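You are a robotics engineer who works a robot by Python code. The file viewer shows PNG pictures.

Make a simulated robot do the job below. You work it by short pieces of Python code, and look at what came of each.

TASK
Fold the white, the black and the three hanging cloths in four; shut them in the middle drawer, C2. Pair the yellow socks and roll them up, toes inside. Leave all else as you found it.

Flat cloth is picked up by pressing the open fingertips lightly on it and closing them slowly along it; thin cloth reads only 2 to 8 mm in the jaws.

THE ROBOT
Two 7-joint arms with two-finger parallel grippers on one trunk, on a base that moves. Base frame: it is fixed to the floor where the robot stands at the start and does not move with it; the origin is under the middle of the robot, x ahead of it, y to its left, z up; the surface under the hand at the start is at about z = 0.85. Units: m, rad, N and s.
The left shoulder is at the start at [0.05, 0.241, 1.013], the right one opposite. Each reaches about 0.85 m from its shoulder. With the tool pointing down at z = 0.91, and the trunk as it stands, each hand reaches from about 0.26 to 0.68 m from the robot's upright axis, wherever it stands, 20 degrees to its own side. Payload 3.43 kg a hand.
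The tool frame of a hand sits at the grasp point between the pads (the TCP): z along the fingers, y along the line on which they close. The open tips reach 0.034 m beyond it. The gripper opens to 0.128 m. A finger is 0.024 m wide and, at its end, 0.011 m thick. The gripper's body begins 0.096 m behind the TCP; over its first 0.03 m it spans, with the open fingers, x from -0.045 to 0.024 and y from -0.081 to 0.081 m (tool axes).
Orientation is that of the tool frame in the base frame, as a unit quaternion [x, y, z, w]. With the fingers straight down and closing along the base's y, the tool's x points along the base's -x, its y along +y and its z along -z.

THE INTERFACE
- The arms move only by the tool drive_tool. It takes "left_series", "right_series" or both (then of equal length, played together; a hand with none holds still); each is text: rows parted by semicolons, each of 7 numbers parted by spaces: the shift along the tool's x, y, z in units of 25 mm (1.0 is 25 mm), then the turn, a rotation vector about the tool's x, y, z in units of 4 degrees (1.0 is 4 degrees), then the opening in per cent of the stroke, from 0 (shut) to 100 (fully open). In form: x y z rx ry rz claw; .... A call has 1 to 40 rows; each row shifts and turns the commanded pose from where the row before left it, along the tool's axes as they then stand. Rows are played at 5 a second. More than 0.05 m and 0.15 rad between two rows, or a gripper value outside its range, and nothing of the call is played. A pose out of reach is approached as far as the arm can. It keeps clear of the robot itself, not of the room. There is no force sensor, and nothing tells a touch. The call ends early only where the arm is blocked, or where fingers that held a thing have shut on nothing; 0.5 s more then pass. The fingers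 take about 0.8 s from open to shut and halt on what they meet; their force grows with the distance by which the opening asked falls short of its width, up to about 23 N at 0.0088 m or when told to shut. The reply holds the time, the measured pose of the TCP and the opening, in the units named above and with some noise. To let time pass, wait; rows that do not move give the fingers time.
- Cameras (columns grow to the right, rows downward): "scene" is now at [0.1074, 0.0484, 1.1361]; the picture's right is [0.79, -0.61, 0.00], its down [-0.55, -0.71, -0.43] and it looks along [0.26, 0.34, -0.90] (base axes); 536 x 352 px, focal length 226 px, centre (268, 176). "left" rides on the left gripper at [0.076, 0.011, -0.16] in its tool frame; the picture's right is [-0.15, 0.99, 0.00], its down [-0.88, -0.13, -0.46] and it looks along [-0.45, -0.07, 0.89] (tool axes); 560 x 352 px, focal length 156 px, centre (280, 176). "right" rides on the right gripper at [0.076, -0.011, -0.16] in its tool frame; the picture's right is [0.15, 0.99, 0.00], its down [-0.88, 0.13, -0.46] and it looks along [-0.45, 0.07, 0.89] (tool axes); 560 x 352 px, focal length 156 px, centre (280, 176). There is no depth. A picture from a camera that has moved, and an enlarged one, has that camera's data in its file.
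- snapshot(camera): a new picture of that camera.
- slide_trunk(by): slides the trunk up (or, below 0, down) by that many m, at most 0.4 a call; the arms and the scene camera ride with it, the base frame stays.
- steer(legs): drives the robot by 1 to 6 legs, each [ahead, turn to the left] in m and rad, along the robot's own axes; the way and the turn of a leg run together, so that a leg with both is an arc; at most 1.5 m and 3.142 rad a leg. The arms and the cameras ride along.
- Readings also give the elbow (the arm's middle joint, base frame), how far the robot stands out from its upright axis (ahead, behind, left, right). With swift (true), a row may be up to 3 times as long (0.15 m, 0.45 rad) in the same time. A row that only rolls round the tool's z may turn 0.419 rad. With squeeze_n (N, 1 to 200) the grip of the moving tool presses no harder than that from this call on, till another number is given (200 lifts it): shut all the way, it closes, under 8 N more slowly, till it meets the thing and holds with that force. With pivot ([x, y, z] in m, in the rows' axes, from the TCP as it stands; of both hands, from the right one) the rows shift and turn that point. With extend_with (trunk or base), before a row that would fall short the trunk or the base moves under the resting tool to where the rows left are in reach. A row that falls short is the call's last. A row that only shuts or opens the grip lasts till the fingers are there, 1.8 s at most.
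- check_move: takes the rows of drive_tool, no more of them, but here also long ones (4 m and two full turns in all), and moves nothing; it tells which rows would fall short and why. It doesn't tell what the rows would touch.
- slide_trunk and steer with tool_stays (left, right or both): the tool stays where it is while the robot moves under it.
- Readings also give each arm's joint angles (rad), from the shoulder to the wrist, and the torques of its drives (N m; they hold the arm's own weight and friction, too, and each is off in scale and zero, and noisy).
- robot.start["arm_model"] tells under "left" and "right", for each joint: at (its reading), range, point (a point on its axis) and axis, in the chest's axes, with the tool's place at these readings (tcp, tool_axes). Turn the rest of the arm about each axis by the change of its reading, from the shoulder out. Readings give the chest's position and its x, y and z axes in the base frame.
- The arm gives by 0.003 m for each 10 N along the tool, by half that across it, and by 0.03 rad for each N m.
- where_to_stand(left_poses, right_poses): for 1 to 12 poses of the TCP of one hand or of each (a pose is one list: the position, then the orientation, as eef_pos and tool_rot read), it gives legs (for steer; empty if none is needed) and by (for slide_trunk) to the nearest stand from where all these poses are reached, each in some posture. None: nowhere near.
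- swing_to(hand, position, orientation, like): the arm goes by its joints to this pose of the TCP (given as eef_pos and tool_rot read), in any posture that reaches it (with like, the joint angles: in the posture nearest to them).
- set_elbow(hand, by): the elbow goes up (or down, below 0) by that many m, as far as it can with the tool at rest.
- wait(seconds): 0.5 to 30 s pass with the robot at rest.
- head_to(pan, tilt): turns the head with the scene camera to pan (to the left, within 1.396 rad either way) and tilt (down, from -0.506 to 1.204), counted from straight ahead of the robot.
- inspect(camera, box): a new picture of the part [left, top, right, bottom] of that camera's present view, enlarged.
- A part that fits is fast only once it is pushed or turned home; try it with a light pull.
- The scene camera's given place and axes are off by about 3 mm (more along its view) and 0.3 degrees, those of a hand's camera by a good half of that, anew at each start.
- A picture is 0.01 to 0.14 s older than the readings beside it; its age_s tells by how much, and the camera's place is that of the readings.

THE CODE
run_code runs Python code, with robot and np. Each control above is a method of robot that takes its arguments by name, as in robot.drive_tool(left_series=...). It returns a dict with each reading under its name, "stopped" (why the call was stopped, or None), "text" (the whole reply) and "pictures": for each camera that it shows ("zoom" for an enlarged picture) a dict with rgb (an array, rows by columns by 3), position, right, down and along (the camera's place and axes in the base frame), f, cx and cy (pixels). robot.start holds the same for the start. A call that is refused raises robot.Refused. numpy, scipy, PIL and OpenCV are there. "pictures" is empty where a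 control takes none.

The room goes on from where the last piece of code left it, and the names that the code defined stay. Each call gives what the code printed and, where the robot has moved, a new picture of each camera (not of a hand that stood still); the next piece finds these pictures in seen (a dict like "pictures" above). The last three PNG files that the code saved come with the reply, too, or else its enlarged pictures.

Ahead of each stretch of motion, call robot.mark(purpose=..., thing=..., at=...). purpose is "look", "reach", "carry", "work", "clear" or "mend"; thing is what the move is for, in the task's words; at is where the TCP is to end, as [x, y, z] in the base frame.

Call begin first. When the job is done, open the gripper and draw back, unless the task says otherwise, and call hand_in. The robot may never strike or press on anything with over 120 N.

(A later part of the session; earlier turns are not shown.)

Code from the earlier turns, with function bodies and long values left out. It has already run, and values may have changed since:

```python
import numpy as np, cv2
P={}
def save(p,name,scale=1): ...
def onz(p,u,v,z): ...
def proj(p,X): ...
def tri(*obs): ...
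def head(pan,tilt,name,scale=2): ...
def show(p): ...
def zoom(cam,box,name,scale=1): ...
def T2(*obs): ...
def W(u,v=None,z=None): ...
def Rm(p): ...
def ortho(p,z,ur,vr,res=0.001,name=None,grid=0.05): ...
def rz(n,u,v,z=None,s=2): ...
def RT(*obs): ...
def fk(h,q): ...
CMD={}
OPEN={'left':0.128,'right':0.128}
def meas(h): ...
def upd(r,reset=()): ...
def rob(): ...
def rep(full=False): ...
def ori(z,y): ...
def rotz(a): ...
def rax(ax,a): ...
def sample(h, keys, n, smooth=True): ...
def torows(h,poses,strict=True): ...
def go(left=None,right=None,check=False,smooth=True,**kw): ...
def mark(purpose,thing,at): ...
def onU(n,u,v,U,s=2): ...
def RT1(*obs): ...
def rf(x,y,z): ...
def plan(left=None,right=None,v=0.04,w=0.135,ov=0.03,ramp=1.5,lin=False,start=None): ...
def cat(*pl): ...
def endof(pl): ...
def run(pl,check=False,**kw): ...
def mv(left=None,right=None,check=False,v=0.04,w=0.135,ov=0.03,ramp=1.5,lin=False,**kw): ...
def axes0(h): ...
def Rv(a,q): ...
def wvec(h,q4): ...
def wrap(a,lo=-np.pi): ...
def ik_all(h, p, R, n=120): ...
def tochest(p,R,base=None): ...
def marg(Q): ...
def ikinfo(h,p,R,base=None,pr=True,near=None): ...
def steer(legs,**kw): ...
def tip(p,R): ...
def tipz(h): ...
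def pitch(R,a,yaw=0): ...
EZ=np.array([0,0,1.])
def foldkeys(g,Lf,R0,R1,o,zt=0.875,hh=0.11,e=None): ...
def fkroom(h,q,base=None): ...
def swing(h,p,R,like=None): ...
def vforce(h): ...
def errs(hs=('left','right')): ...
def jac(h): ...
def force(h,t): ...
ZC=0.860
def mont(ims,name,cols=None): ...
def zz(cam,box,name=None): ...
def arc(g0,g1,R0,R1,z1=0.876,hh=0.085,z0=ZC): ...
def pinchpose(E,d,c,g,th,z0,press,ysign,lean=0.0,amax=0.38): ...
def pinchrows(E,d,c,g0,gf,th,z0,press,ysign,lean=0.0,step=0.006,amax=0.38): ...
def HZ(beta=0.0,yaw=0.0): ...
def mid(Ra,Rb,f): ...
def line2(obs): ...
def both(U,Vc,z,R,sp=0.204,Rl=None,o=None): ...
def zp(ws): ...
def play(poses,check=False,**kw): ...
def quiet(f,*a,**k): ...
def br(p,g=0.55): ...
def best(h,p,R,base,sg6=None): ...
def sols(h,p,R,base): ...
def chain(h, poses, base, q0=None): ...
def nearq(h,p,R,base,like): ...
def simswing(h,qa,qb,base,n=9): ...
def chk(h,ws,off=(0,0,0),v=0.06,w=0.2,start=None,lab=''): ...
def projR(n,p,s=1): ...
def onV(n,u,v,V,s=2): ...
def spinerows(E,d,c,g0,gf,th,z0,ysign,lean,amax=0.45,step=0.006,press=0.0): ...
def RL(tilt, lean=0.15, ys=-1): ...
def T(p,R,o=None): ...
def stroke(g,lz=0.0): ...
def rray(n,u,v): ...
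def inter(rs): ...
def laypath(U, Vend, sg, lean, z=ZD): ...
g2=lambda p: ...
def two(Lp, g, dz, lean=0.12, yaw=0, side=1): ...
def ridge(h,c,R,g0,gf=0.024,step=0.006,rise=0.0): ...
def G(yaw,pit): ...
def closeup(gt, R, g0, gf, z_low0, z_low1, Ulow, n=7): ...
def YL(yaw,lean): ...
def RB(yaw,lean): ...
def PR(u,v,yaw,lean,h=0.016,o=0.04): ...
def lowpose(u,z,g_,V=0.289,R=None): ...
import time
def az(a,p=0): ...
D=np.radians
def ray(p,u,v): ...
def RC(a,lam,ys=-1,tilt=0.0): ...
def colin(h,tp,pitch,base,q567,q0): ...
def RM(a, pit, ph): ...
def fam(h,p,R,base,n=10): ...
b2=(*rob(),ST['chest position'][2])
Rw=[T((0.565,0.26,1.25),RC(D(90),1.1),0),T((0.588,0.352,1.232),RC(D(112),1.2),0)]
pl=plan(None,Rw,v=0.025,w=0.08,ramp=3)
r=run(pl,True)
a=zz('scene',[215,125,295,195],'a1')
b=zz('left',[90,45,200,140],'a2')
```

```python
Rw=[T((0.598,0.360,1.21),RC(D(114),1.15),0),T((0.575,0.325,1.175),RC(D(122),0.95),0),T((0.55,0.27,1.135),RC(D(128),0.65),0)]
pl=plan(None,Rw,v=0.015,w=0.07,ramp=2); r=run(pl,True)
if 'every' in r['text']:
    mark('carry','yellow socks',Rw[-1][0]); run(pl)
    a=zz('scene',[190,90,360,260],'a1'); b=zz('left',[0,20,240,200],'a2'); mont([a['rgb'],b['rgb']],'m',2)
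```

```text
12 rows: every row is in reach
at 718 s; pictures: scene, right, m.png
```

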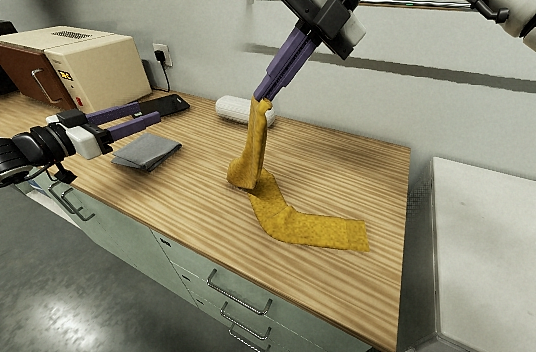

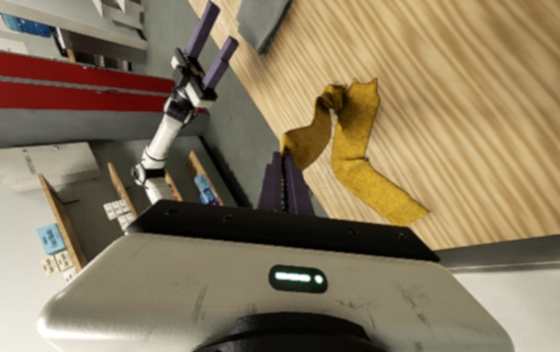

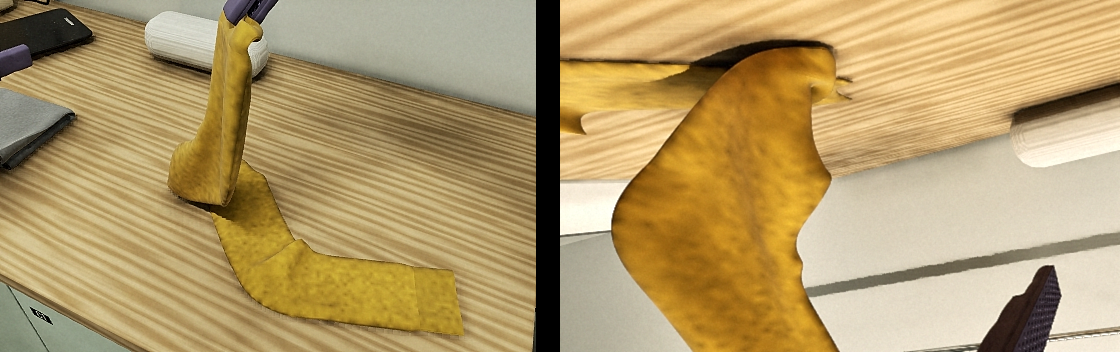

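```python
c=zz('right',[270,55,410,175],'a3'); save(c,'m',2)
im=ortho('a3',ZC+0.005,(0.45,0.75),(0.15,0.5),0.0006,'o1')
a=zz('scene',[205,120,305,215],'a1'); save(a,'m2',2)
```

```text
at 719 s; pictures: m.png, o1.png, m2.png
```

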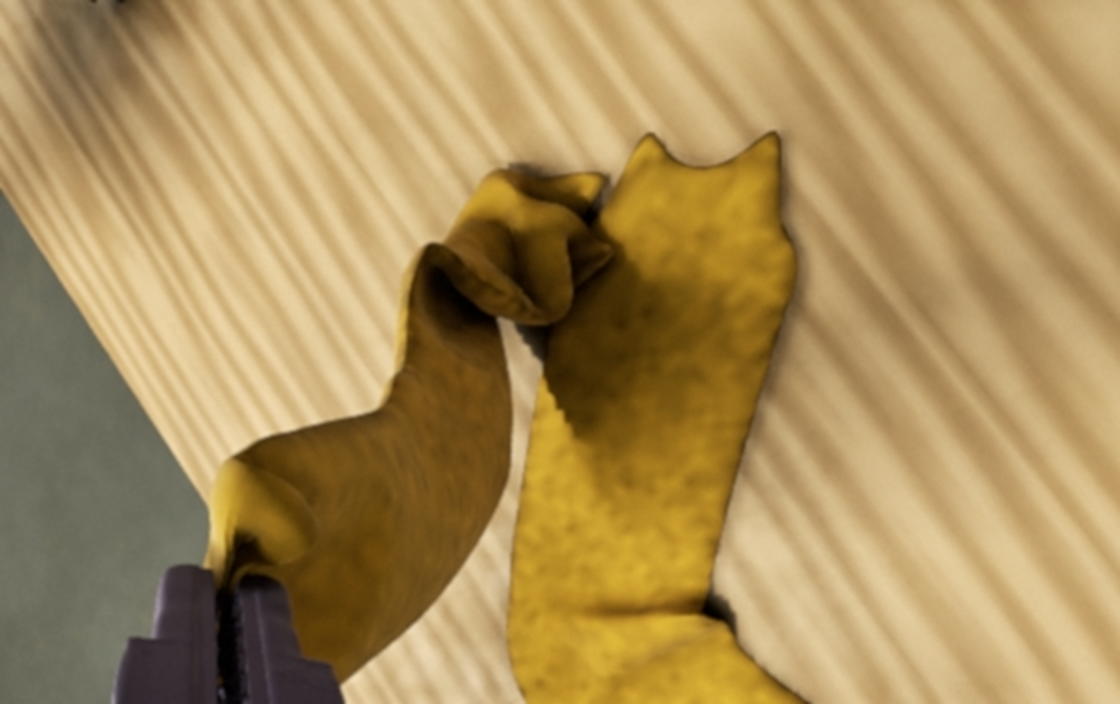

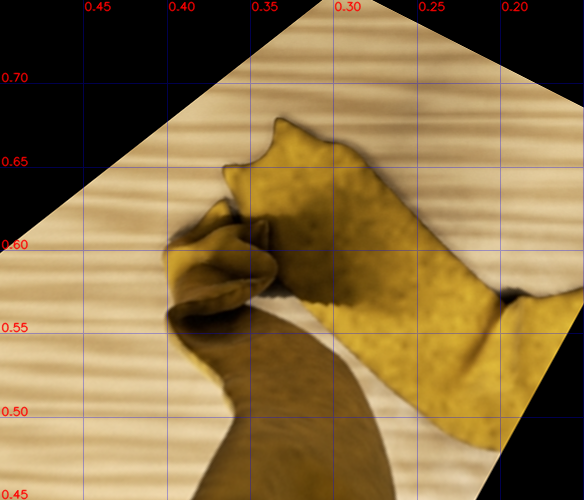

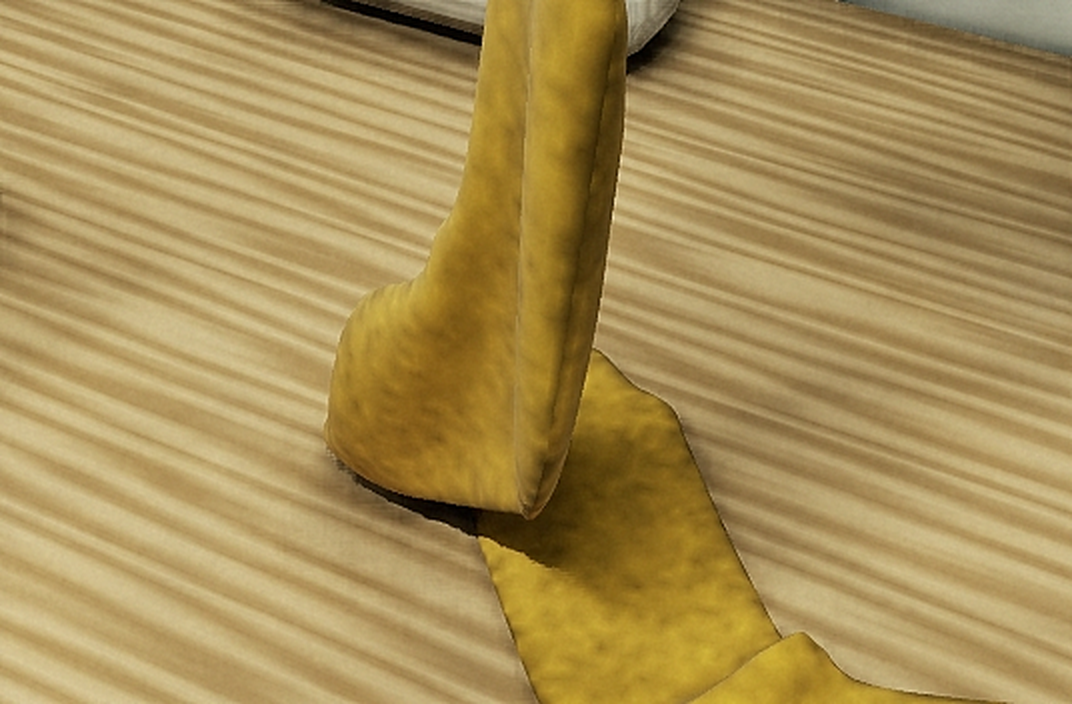

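```python
Rw=[T((0.572,0.19,1.075),RC(D(118),0.3),0),T((0.578,0.11,0.98),RC(D(110),0.12),0),T((0.568,0.062,0.905),RC(D(107),0.05),0)]
pl=plan(None,Rw,v=0.018,w=0.07,ramp=2); r=run(pl,True)
if 'every' in r['text']:
    mark('carry','yellow socks',Rw[-1][0]); run(pl); errs(['right'])
    a=zz('scene',[210,130,400,280],'a1'); save(a,'m',2); c=zz('right',[100,60,380,230],'a3'); save(c,'m2',2)
```

```text
20 rows: every row is in reach
   right tip [0.5678 0.0612 0.9053] err [ 0.  -0.8  0.3] rot [ 0.     0.005 -0.   ] gap 0.0034 tau [14.35, -1.55, 10.3, -0.53, 0.0, 0.28, -0.08]
at 723 s; pictures: scene, right, m.png, m2.png
```

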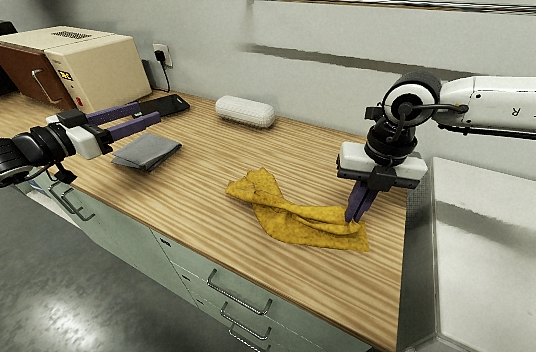

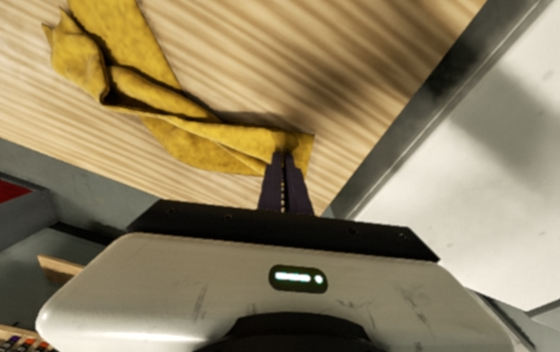

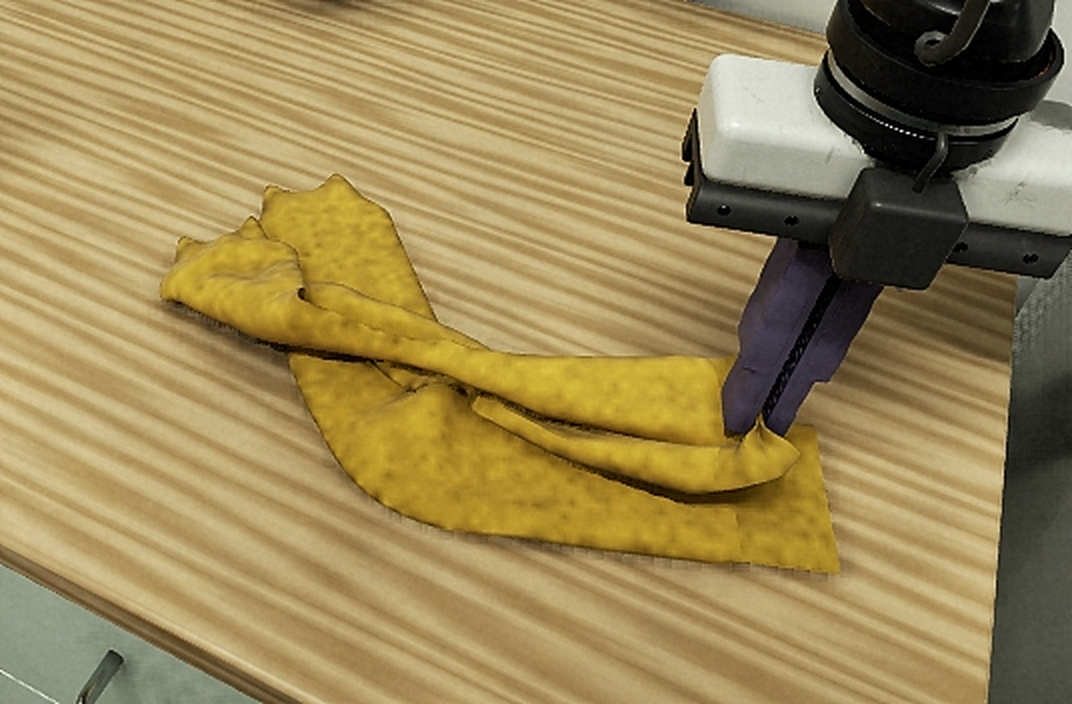

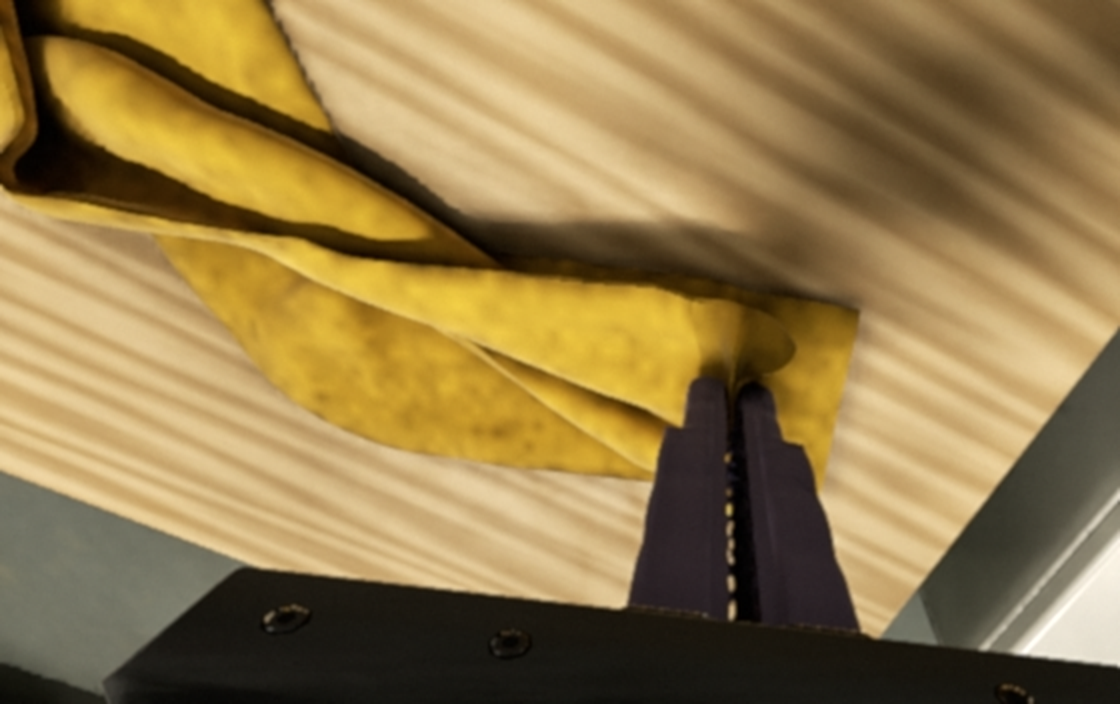

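```python
a=zz('scene',[215,155,295,215],'a1'); save(a,'m',2)
im=ortho('a1',ZC+0.004,(0.50,0.70),(0.24,0.45),0.0003,'o1',grid=0.02)
b=zz('left',[60,25,200,110],'a2'); c=zz('right',[20,0,160,120],'a3'); mont([b['rgb'],c['rgb']],'m2',2)
```

```text
at 723 s; pictures: m.png, o1.png, m2.png
```

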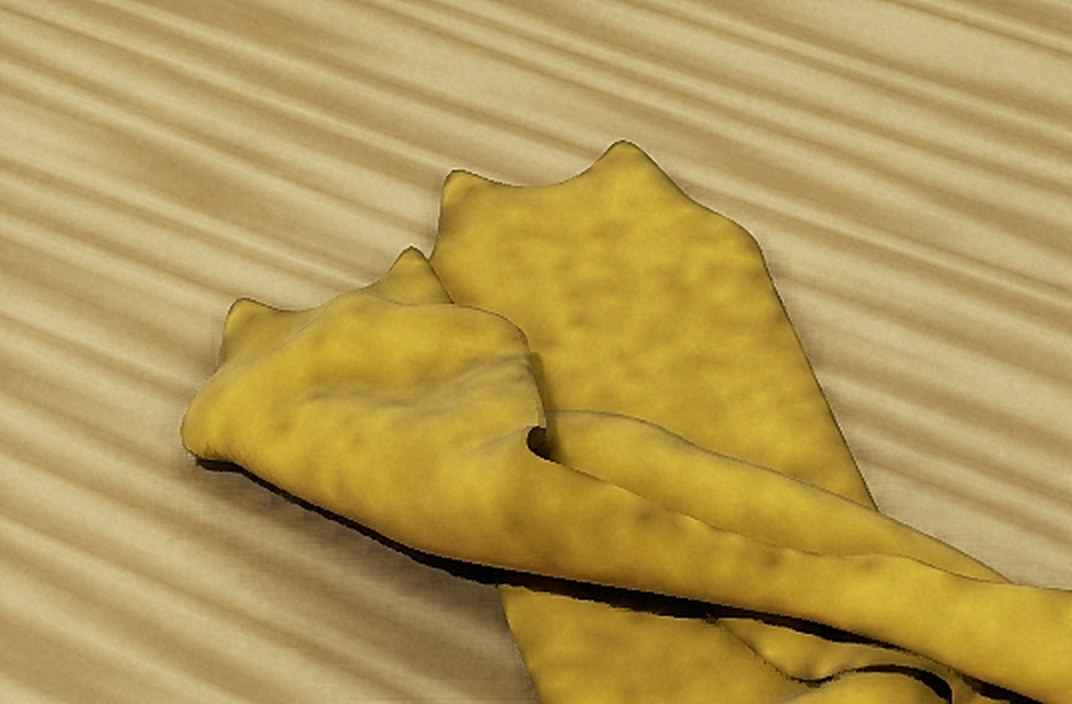

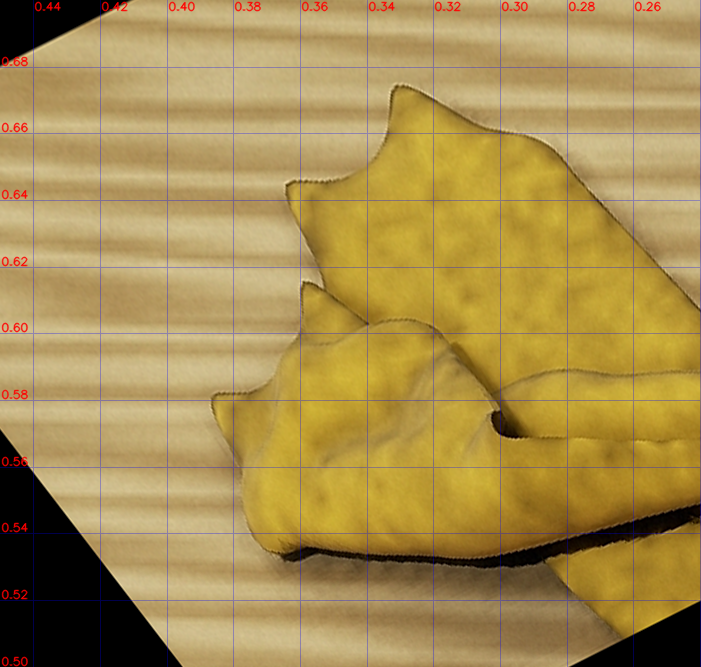

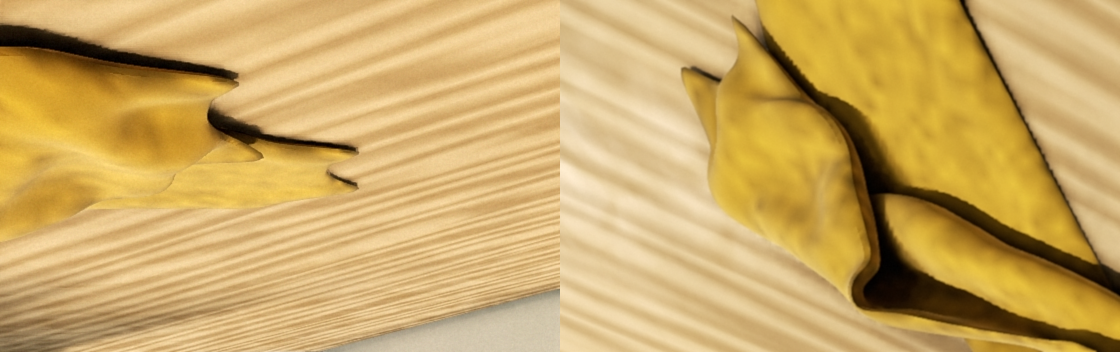

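```python
ET=np.array([0.587,0.3805]); dT=az(D(230))[:2]; cT=0.038; gT=0.052
for ys in(1,-1):
    pT,RT_,_=pinchpose(ET,dT,cT,gT,0.005,ZC,0.001,ys); print(ys,'cam',RT_[:,0].round(2)); ikinfo('left',pT,RT_,b2)
    for ln in (0.3,):
        pT,RT_,_=pinchpose(ET,dT,cT,gT,0.005,ZC,0.001,ys,lean=ln); print(' lean',RT_[:,2].round(2))
    pT,RT_,_=pinchpose(ET,dT,cT,gT,0.005,ZC,0.001,ys)
    chk('left',[(pT+[-0.02,0.08,0.14],mid(CMD['left'][1],RT_,0.6)),(pT+[0,0,0.05],RT_),(pT,RT_)],v=0.04,w=0.135,lab='go')
    pT,RT_,_=pinchpose(ET,dT,cT,gT,0.005,ZC,0.001,ys); fam('left',pT,RT_,b2,3)
```

```text
1 cam [ 0.77 -0.64  0.  ]
left [0.581 0.373 0.896] d=0.566 margin 0.60 [ 1.69  0.26 -1.96  0.9  -1.18  1.41 -0.49] elbow [0.35 0.3  0.03] n 46
left [0.581 0.373 0.896] d=0.566 margin 0.39 [ 1.77  0.22 -2.17  0.9   2.16 -1.32  2.61] elbow [0.35 0.29 0.05] n 46
 lean [ 0.18 -0.25 -0.95]
go 22 every row is in reach 
d 0.566 86
   [ 1.12  0.02 -0.41  0.9  -2.68  2.01 -0.71] el [ 0.34  0.24 -0.12]
   [ 1.33  0.24 -1.1   0.9  -1.94  1.77 -0.49] el [ 0.35  0.3  -0.06]
   [ 1.65  0.27 -1.85  0.9  -1.28  1.45 -0.47] el [0.35 0.31 0.02]
   [ 1.9   0.09 -2.56  0.9  -0.57  1.19 -0.67] el [0.35 0.26 0.08]
   [ 1.12  0.02 -0.41  0.9   0.47 -2.01  2.43] el [ 0.34  0.24 -0.12]
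   [ 1.33  0.24 -1.1   0.9   1.2  -1.77  2.66] el [ 0.35  0.3  -0.06]
   [ 1.65  0.27 -1.85  0.9   1.86 -1.45  2.67] el [0.35 0.31 0.02]
   [ 1.9   0.09 -2.56  0.9   2.58 -1.19  2.47] el [0.35 0.26 0.08]
-1 cam [-0.77  0.64  0.  ]
left [0.581 0.373 0.896] d=0.566 margin 0.39 [ 1.77  0.22 -2.17  0.9  -0.99  1.32  2.61] elbow [0.35 0.29 0.05] n 46
left [0.581 0.373 0.896] d=0.566 margin 0.60 [ 1.69  0.26 -1.96  0.9   1.96 -1.41 -0.49] elbow [0.35 0.3  0.03] n 46
 lean [ 0.18 -0.25 -0.95]
go 13 left hand would fall short: row 2, 3, 4, 5, 6, 7, 8, 9, 10, 11, 12 (row 2: joint 3, 5 at its end (1 is at the shoulder); short by 0.008 m and 0.052 rad; another posture o [0.53  0.547 1.048]
d 0.566 86
   [ 1.12  0.02 -0.41  0.9  -2.68  2.01  2.43] el [ 0.34  0.24 -0.12]
   [ 1.33  0.24 -1.1   0.9  -1.94  1.77  2.66] el [ 0.35  0.3  -0.06]
   [ 1.65  0.27 -1.85  0.9  -1.28  1.45  2.67] el [0.35 0.31 0.02]
   [ 1.9   0.09 -2.56  0.9  -0.57  1.19  2.47] el [0.35 0.26 0.08]
   [ 1.12  0.02 -0.41  0.9   0.47 -2.01 -0.71] el [ 0.34  0.24 -0.12]
   [ 1.33  0.24 -1.1   0.9   1.2  -1.77 -0.49] el [ 0.35  0.3  -0.06]
   [ 1.65  0.27 -1.85  0.9   1.86 -1.45 -0.47] el [0.35 0.31 0.02]
   [ 1.9   0.09 -2.56  0.9   2.58 -1.19 -0.67] el [0.35 0.26 0.08]
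at 723 s; pictures: scene
```

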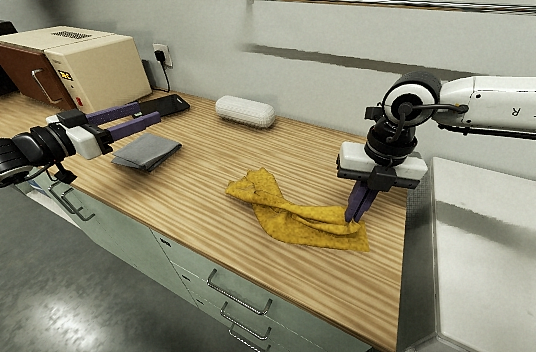

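```python
pT,RT_,_=pinchpose(ET,dT,cT,gT,0.005,ZC,0.001,1)
pl=plan([(pT+[-0.02,0.08,0.14],mid(CMD['left'][1],RT_,0.6),gT),(pT+[0,0,0.055],RT_,gT),(pT+[0,0,0.02],RT_,gT)]); r=run(pl,True)
if 'every' in r['text']:
    mark('mend','yellow socks',pT); run(pl); rep()
    a=zz('left',[180,90,380,220],'a1'); b=zz('scene',[205,140,305,220],'a2'); mont([a['rgb'],b['rgb']],'m',2)
```

```text
23 rows: every row is in reach
t 728.7 stopped None robot(U,V,hd) [0.0806 0.0248 0.369 ] chest z 1.1556 out [0.67, 0.28, 0.37, 0.47]
  left p [0.581  0.3729 0.9157] err mm [ 0.  -0.4 -0.1] rot err [0.003 0.001 0.   ] gap 0.0536 elbow [0.3   0.428 1.099]
     q [1.354, 0.248, -1.079, 0.913, -1.943, 1.813, -0.483] tau [14.13, -0.37, 4.74, 2.75, 0.1, 0.14, -0.05]
  right p [0.5687 0.0598 0.9396] err mm [ 0.2 -0.6  0.6] rot err [ 0.     0.005 -0.   ] gap 0.0034 elbow [ 0.512 -0.242  1.228]
     q [1.868, 0.597, -1.901, 1.719, -1.321, 1.335, 1.124] tau [14.65, -1.99, 10.42, 0.08, -0.03, 0.18, -0.1]
at 729 s; pictures: scene, left, m.png
```

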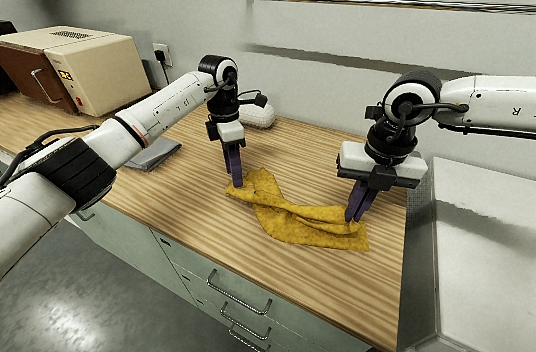

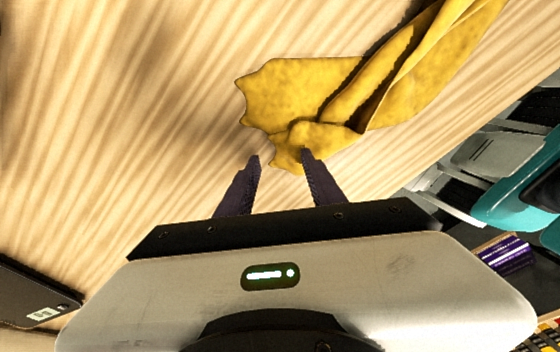

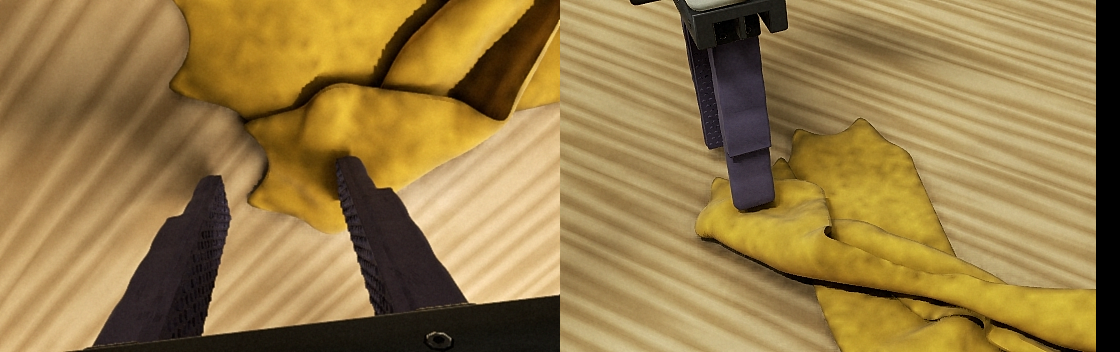

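```python
mv(left=[(pT,RT_,gT)],v=0.008); errs(['left'])
a=zz('left',[210,105,350,195],'a1'); b=zz('scene',[205,150,285,215],'a2'); mont([a['rgb'],b['rgb']],'m',2)
```

```text
left tip [0.5792 0.3716 0.8628] err [-0.1  0.2  0.9] rot [ 0.004 -0.001  0.   ] gap 0.0502 tau [12.79, 0.35, 4.0, 2.52, 0.07, 0.1, -0.02]
at 731 s; pictures: scene, left, m.png
```

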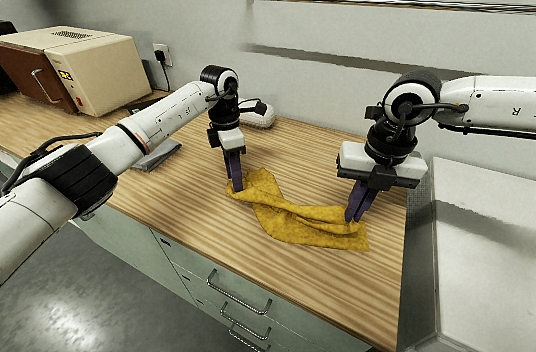

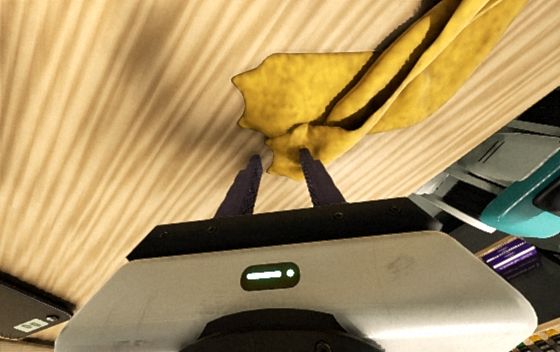

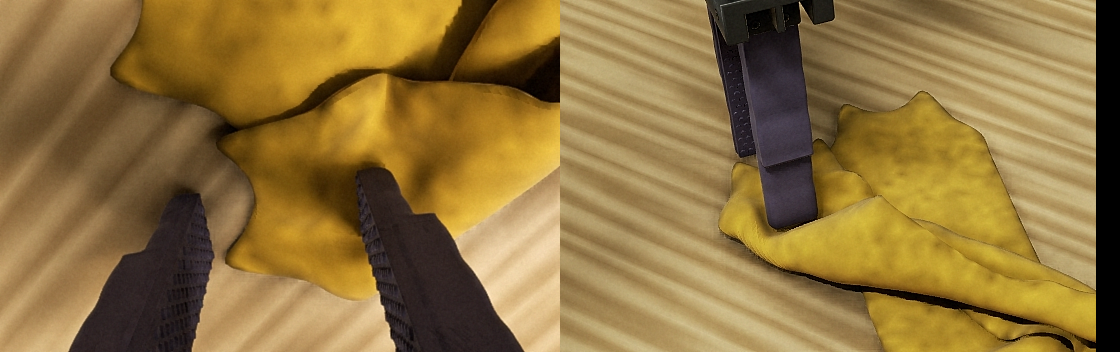

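```python
tA=[rz('a1',226,262,ZC+.003,1),rz('a1',218,141,ZC+.006,1)]; tB=[rz('a1',111,71,ZC+.003,1)]
print(np.round(tA,4),np.round(tB,4))
run({'left':pinchrows(ET,dT,cT,gT,0.010,0.004,ZC,0.001,1)}); OPEN['left']=0.0; errs(['left'])
a=zz('left',[210,105,350,195],'a1'); b=zz('scene',[205,150,285,215],'a2'); mont([a['rgb'],b['rgb']],'m',2)
```

```text
[[0.5834 0.3955 0.863 ]
 [0.6127 0.3638 0.866 ]] [[0.6496 0.3687 0.863 ]]
   left tip [0.5656 0.3548 0.8629] err [-0.2 -0.4  0.9] rot [ 0.002 -0.     0.001] gap 0.004 tau [13.89, -0.11, 4.2, 2.63, 0.24, 0.22, -0.04]
at 738 s; pictures: scene, left, m.png
```

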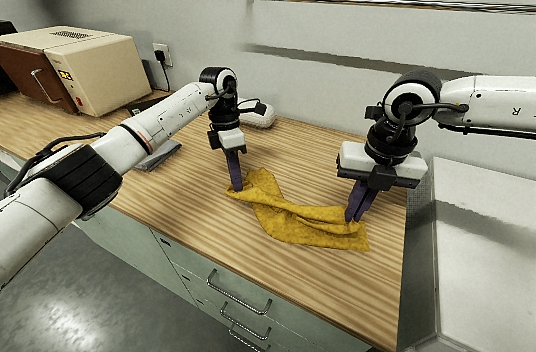

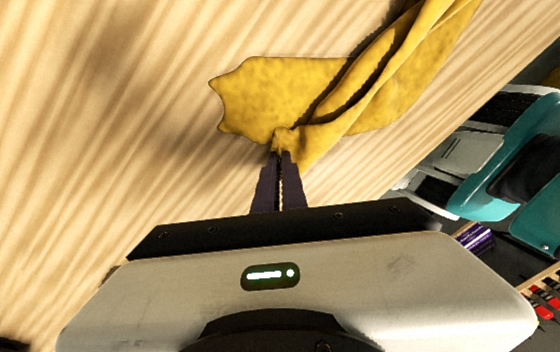

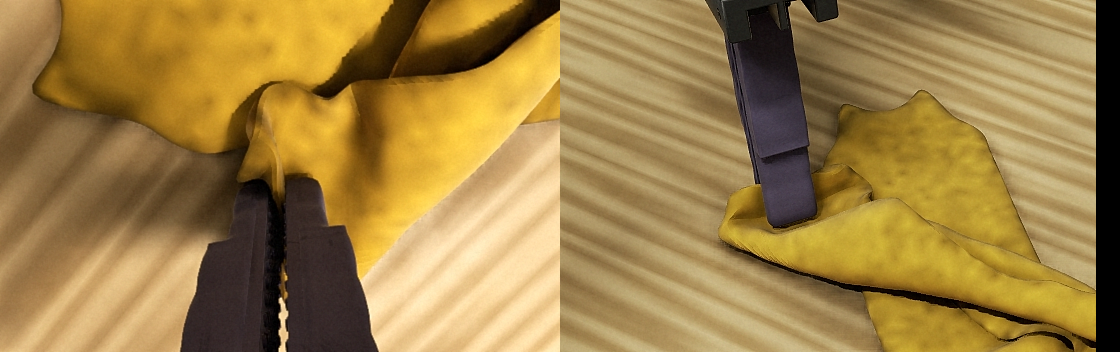

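```python
fR=np.array([0.561,0.048,ZC+0.006]); fL=np.array([0.632,0.328,ZC+0.006])
ch=(fL-fR); ch/=np.linalg.norm(ch); nn=np.array([-ch[1],ch[0],0])
RfR=RC(D(107),0.0); RfL=RC(D(230),-0.2,ys=1)
print(RfL[:,0].round(2),RfL[:,2].round(2))
def ban(al,r=0.122,dz=0,st=0.0,k=0.4):
    off=nn*r*(1-np.cos(al))+EZ*(r*np.sin(al)+dz); Q=rax(ch,-al*k)
    return T(fL+off+ch*st/2,Q@RfL,0),T(fR+off-ch*st/2,Q@RfR,0)
L1,R1=ban(np.pi/2,dz=0.03,st=0.015); print(L1[1][:,2],R1[1][:,2])
pl=plan([T((0.56,0.355,0.93),mid(CMD['left'][1],L1[1],0.3),0),L1],[T((0.545,0.065,0.955),mid(CMD['right'][1],R1[1],0.3),0),R1],v=0.02,w=0.08); r=run(pl,True)
if 'every' in r['text']:
    mark('mend','yellow socks',L1[0]); run(pl); errs()
    a=zz('scene',[170,130,390,300],'a1'); save(a,'m',2)
```

```text
[ 0.77 -0.64  0.  ] [ 0.13  0.15 -0.98]
[ 0.6701  0.0147 -0.7421] [ 0.5698 -0.1445 -0.809 ]
13 rows: every row is in reach
   left tip [0.516  0.3652 1.0185] err [ 0.5 -0.1  0.6] rot [-0.001  0.003 -0.   ] gap 0.0038 tau [8.69, 2.08, 6.02, 0.28, -1.02, -0.82, 0.0]
   right tip [0.4411 0.0698 1.0181] err [ 0.3 -0.9  0.1] rot [ 0.003  0.001 -0.003] gap 0.0034 tau [9.0, 2.98, 6.59, -2.82, -0.33, 0.87, -0.21]
at 741 s; pictures: scene, right, left, m.png
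```

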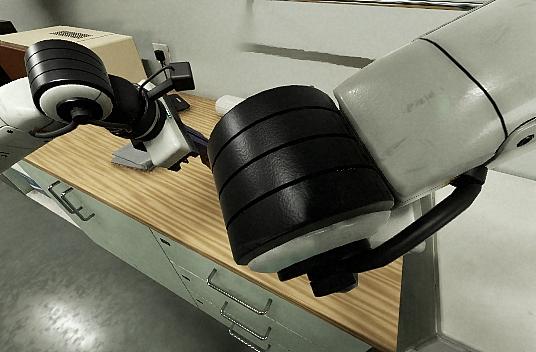

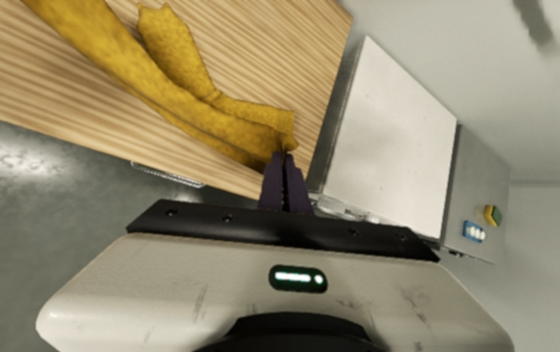

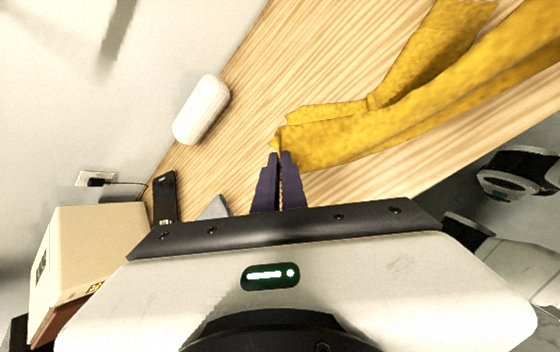

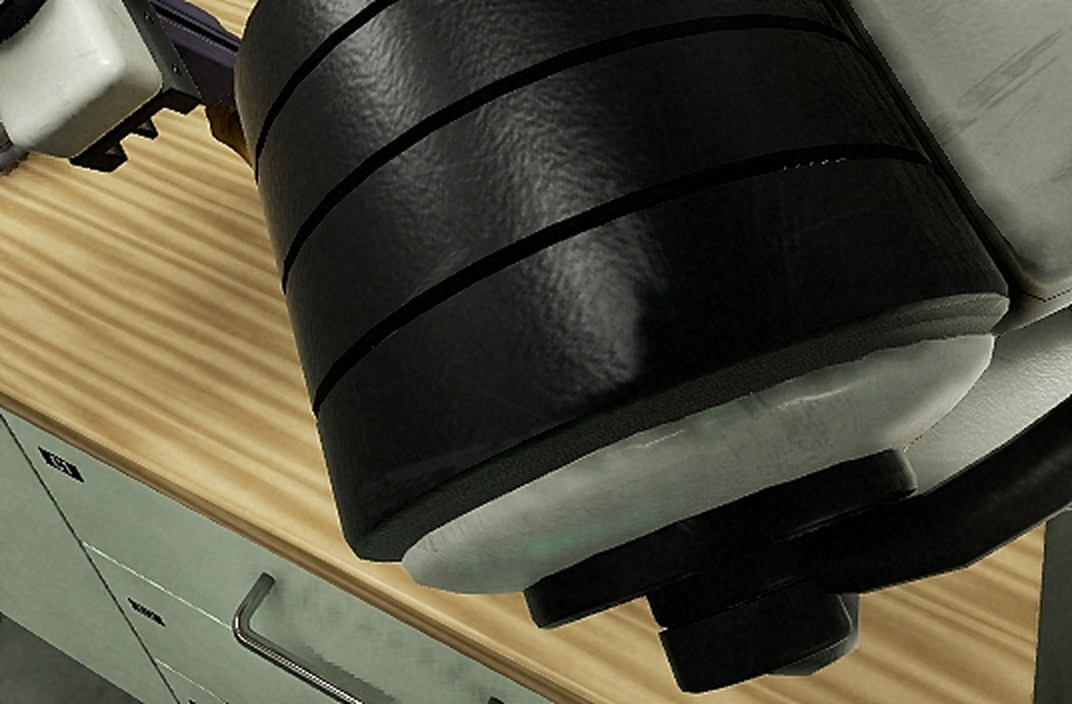

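```python
a=zz('right',[0,0,340,210],'a1'); save(a,'m',2); b=zz('left',[240,0,560,200],'a2'); save(b,'m2',2)
print(Rm(P['a1']['position']),Rm(P['a2']['position']))
```

```text
[0.391  0.1324 1.2084] [0.4279 0.3076 1.1983]
at 741 s; pictures: m.png, m2.png
```

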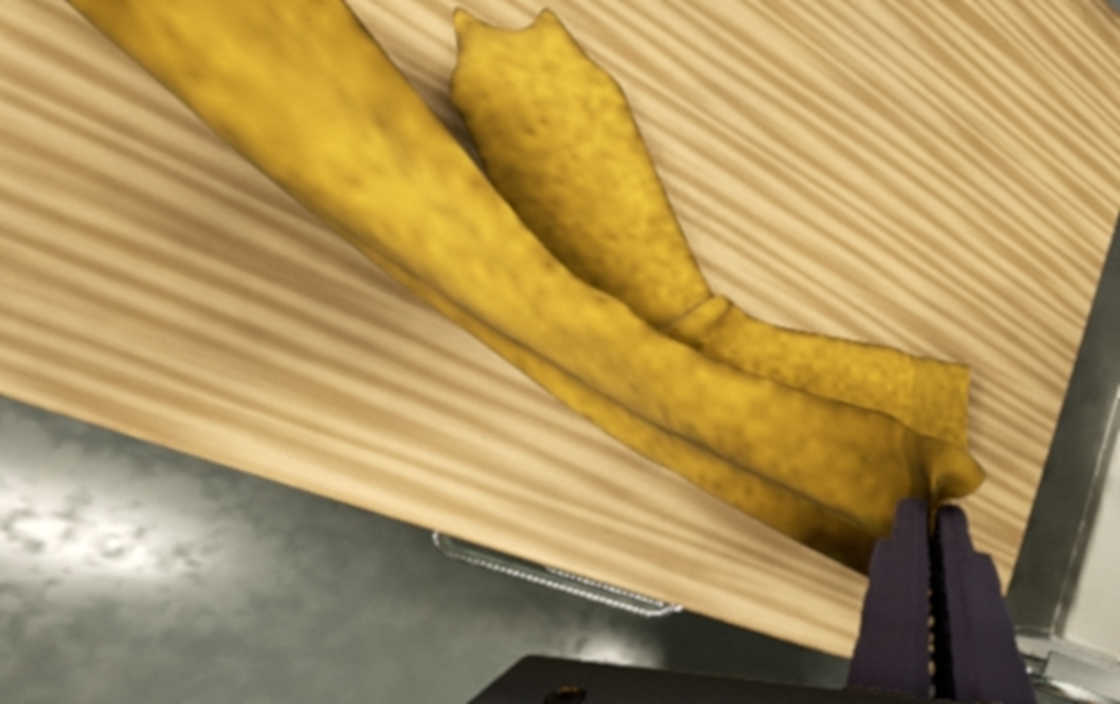

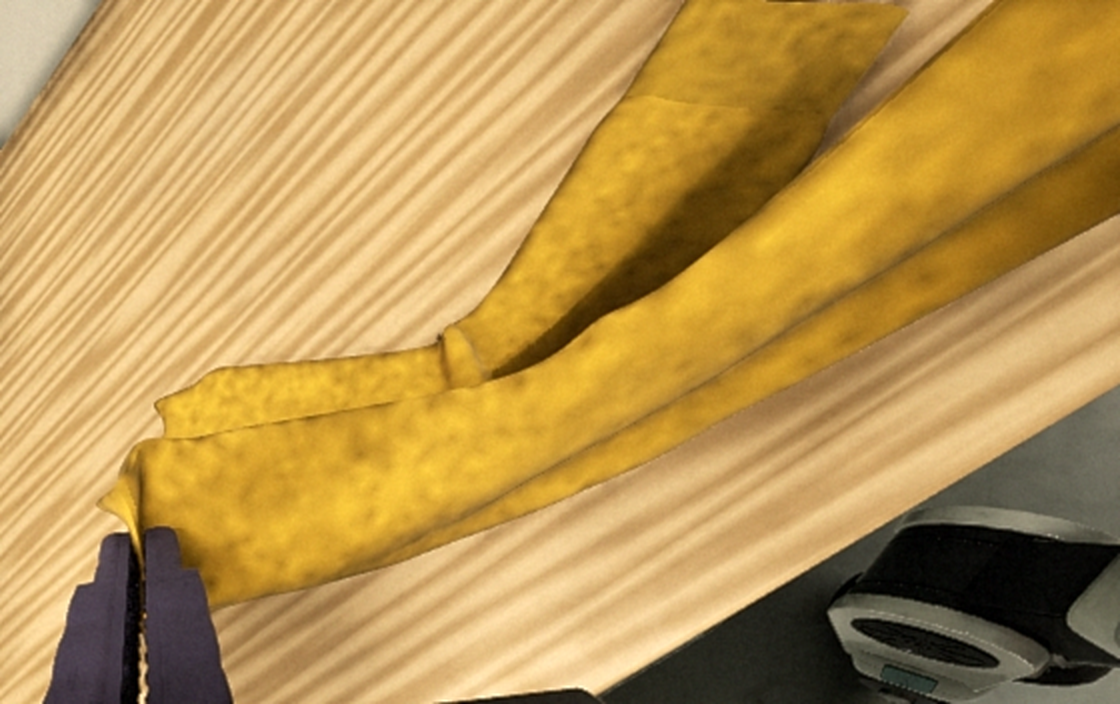

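```python
def ban2(off,h,st,tl):
    o=nn*off+EZ*h; Q=rax(ch,-tl)
    return T(fL+o+ch*st/2,Q@RfL,0),T(fR+o-ch*st/2,Q@RfR,0)
L1,R1=ban2(0.135,0.095,0.008,0.1)
pl=plan([L1],[R1],v=0.015,w=0.08); r=run(pl,True)
if 'every' in r['text']:
    run(pl); errs()
    a=zz('scene',[170,130,390,300],'a1'); save(a,'m',2)
```

```text
8 rows: every row is in reach
   left tip [0.5025 0.3649 0.9605] err [ 0.4 -0.2 -0.5] rot [ 0.001  0.003 -0.001] gap 0.0038 tau [11.38, 0.8, 6.66, 0.36, -0.35, -0.03, -0.05]
   right tip [0.4292 0.0766 0.9611] err [-0.2 -0.7  0.1] rot [ 0.    -0.005  0.002] gap 0.0034 tau [12.34, -0.13, 9.36, -1.24, -0.01, 0.47, -0.15]
at 743 s; pictures: scene, right, left, m.png
```

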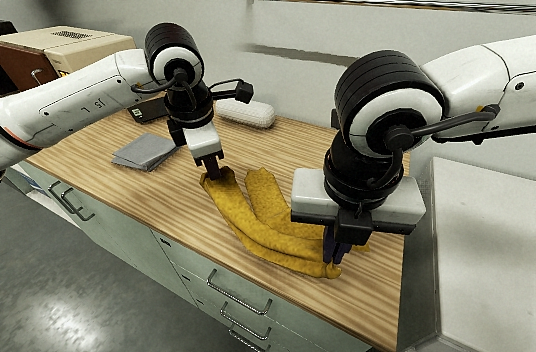

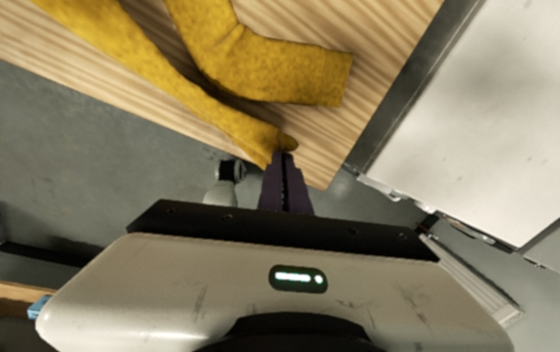

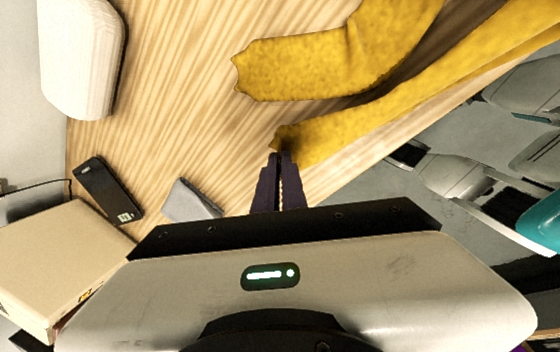

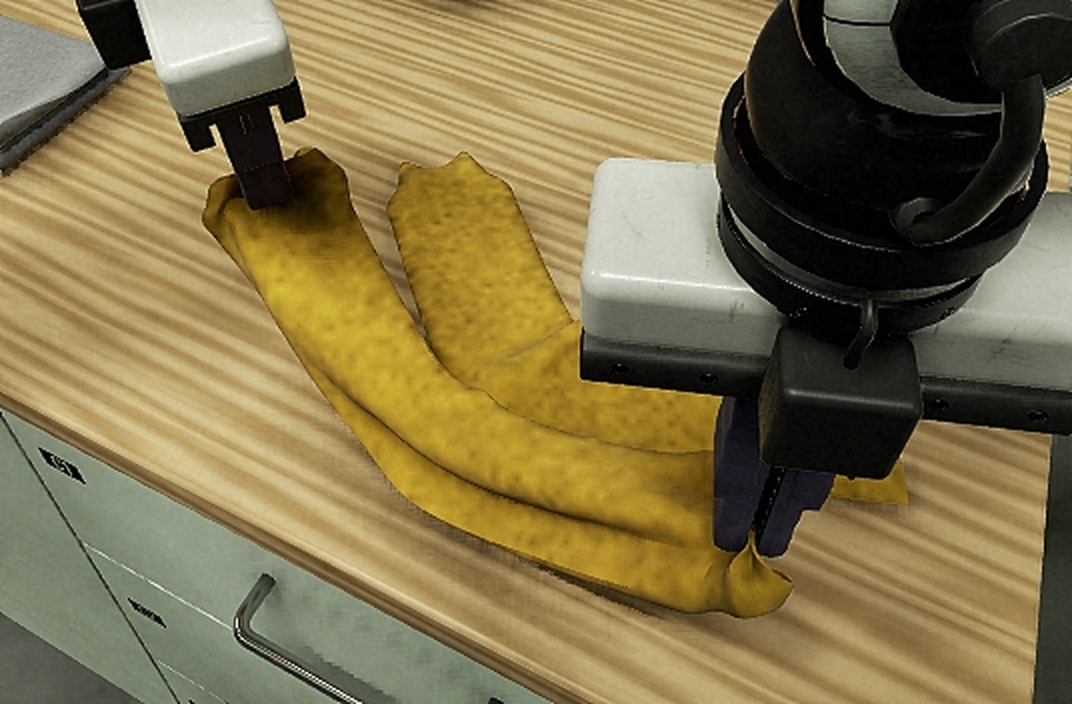

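```python
a=zz('scene',[215,195,335,285],'a1'); save(a,'m',2)
b=zz('right',[60,0,300,180],'a2'); c=zz('left',[260,0,560,190],'a3'); mont([b['rgb'],c['rgb']],'m2',2)
for uv in [(410,500),(330,400),(540,560)]:
    pass
```

```text
at 743 s; pictures: m.png, m2.png
```

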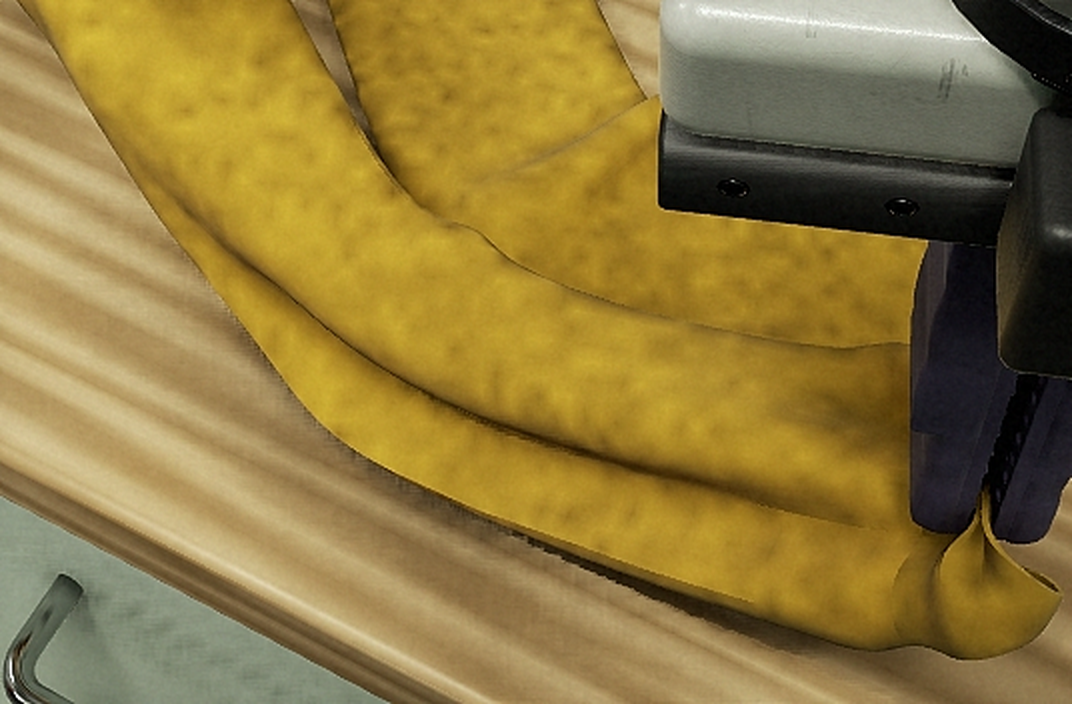

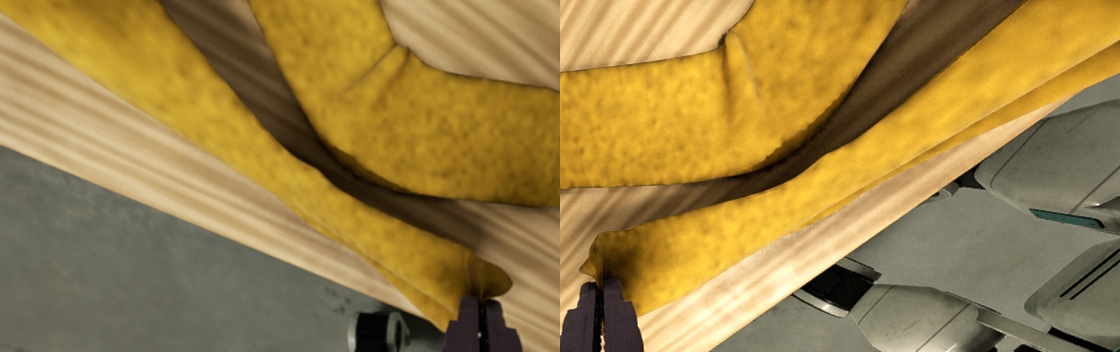

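```python
for uv in [(330,430),(450,505),(230,305)]:
    print(uv,[np.round(rz('a1',*uv,z,2),3) for z in (0.862,0.875,0.89)])
print('instep corner',RT1(('a1',450,225,2),('a2',300,162,1),('a3',250,160,1)))
```

```text
(330, 430) [array([0.422, 0.231, 0.862]), array([0.416, 0.227, 0.875]), array([0.409, 0.222, 0.89 ])]
(450, 505) [array([0.417, 0.192, 0.862]), array([0.412, 0.189, 0.875]), array([0.405, 0.185, 0.89 ])]
(230, 305) [array([0.443, 0.277, 0.862]), array([0.436, 0.272, 0.875]), array([0.429, 0.265, 0.89 ])]
instep corner (array([0.4671, 0.2174, 0.9135]), array([0.0028, 0.0034, 0.0031]))
at 743 s; pictures: none, as the robot has not moved
```

```python
fL=np.array([0.628,0.340,ZC+0.006]); RfL=RC(D(235),-0.2,ys=1)
ws=[ban2(0.075,0.08,0.012,0.1),ban2(0.02,0.048,0.008,0.05),ban2(0.0,0.014,0.0,0.0)]
pl=plan([w[0] for w in ws],[w[1] for w in ws],v=0.014,w=0.08); r=run(pl,True)
if 'every' in r['text']:
    mark('carry','yellow socks',ws[-1][0][0]); run(pl); errs()
    a=zz('scene',[210,130,400,280],'a1'); save(a,'m',2)
    b=zz('right',[160,70,380,210],'a2'); c=zz('left',[180,70,400,210],'a3'); mont([b['rgb'],c['rgb']],'m2',2)
```

```text
14 rows: every row is in reach
   left tip [0.628  0.3409 0.8802] err [-0.   0.8  0.2] rot [ 0.002 -0.003  0.003] gap 0.0038 tau [13.85, 0.15, 5.23, 1.41, -0.44, -0.15, 0.0]
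   right tip [0.5608 0.0476 0.8802] err [-0.4 -0.4  0.2] rot [ 0.002 -0.006  0.001] gap 0.0034 tau [14.76, -0.86, 9.93, 0.18, -0.13, 0.05, -0.13]
at 747 s; pictures: scene, right, left, m.png, m2.png
```

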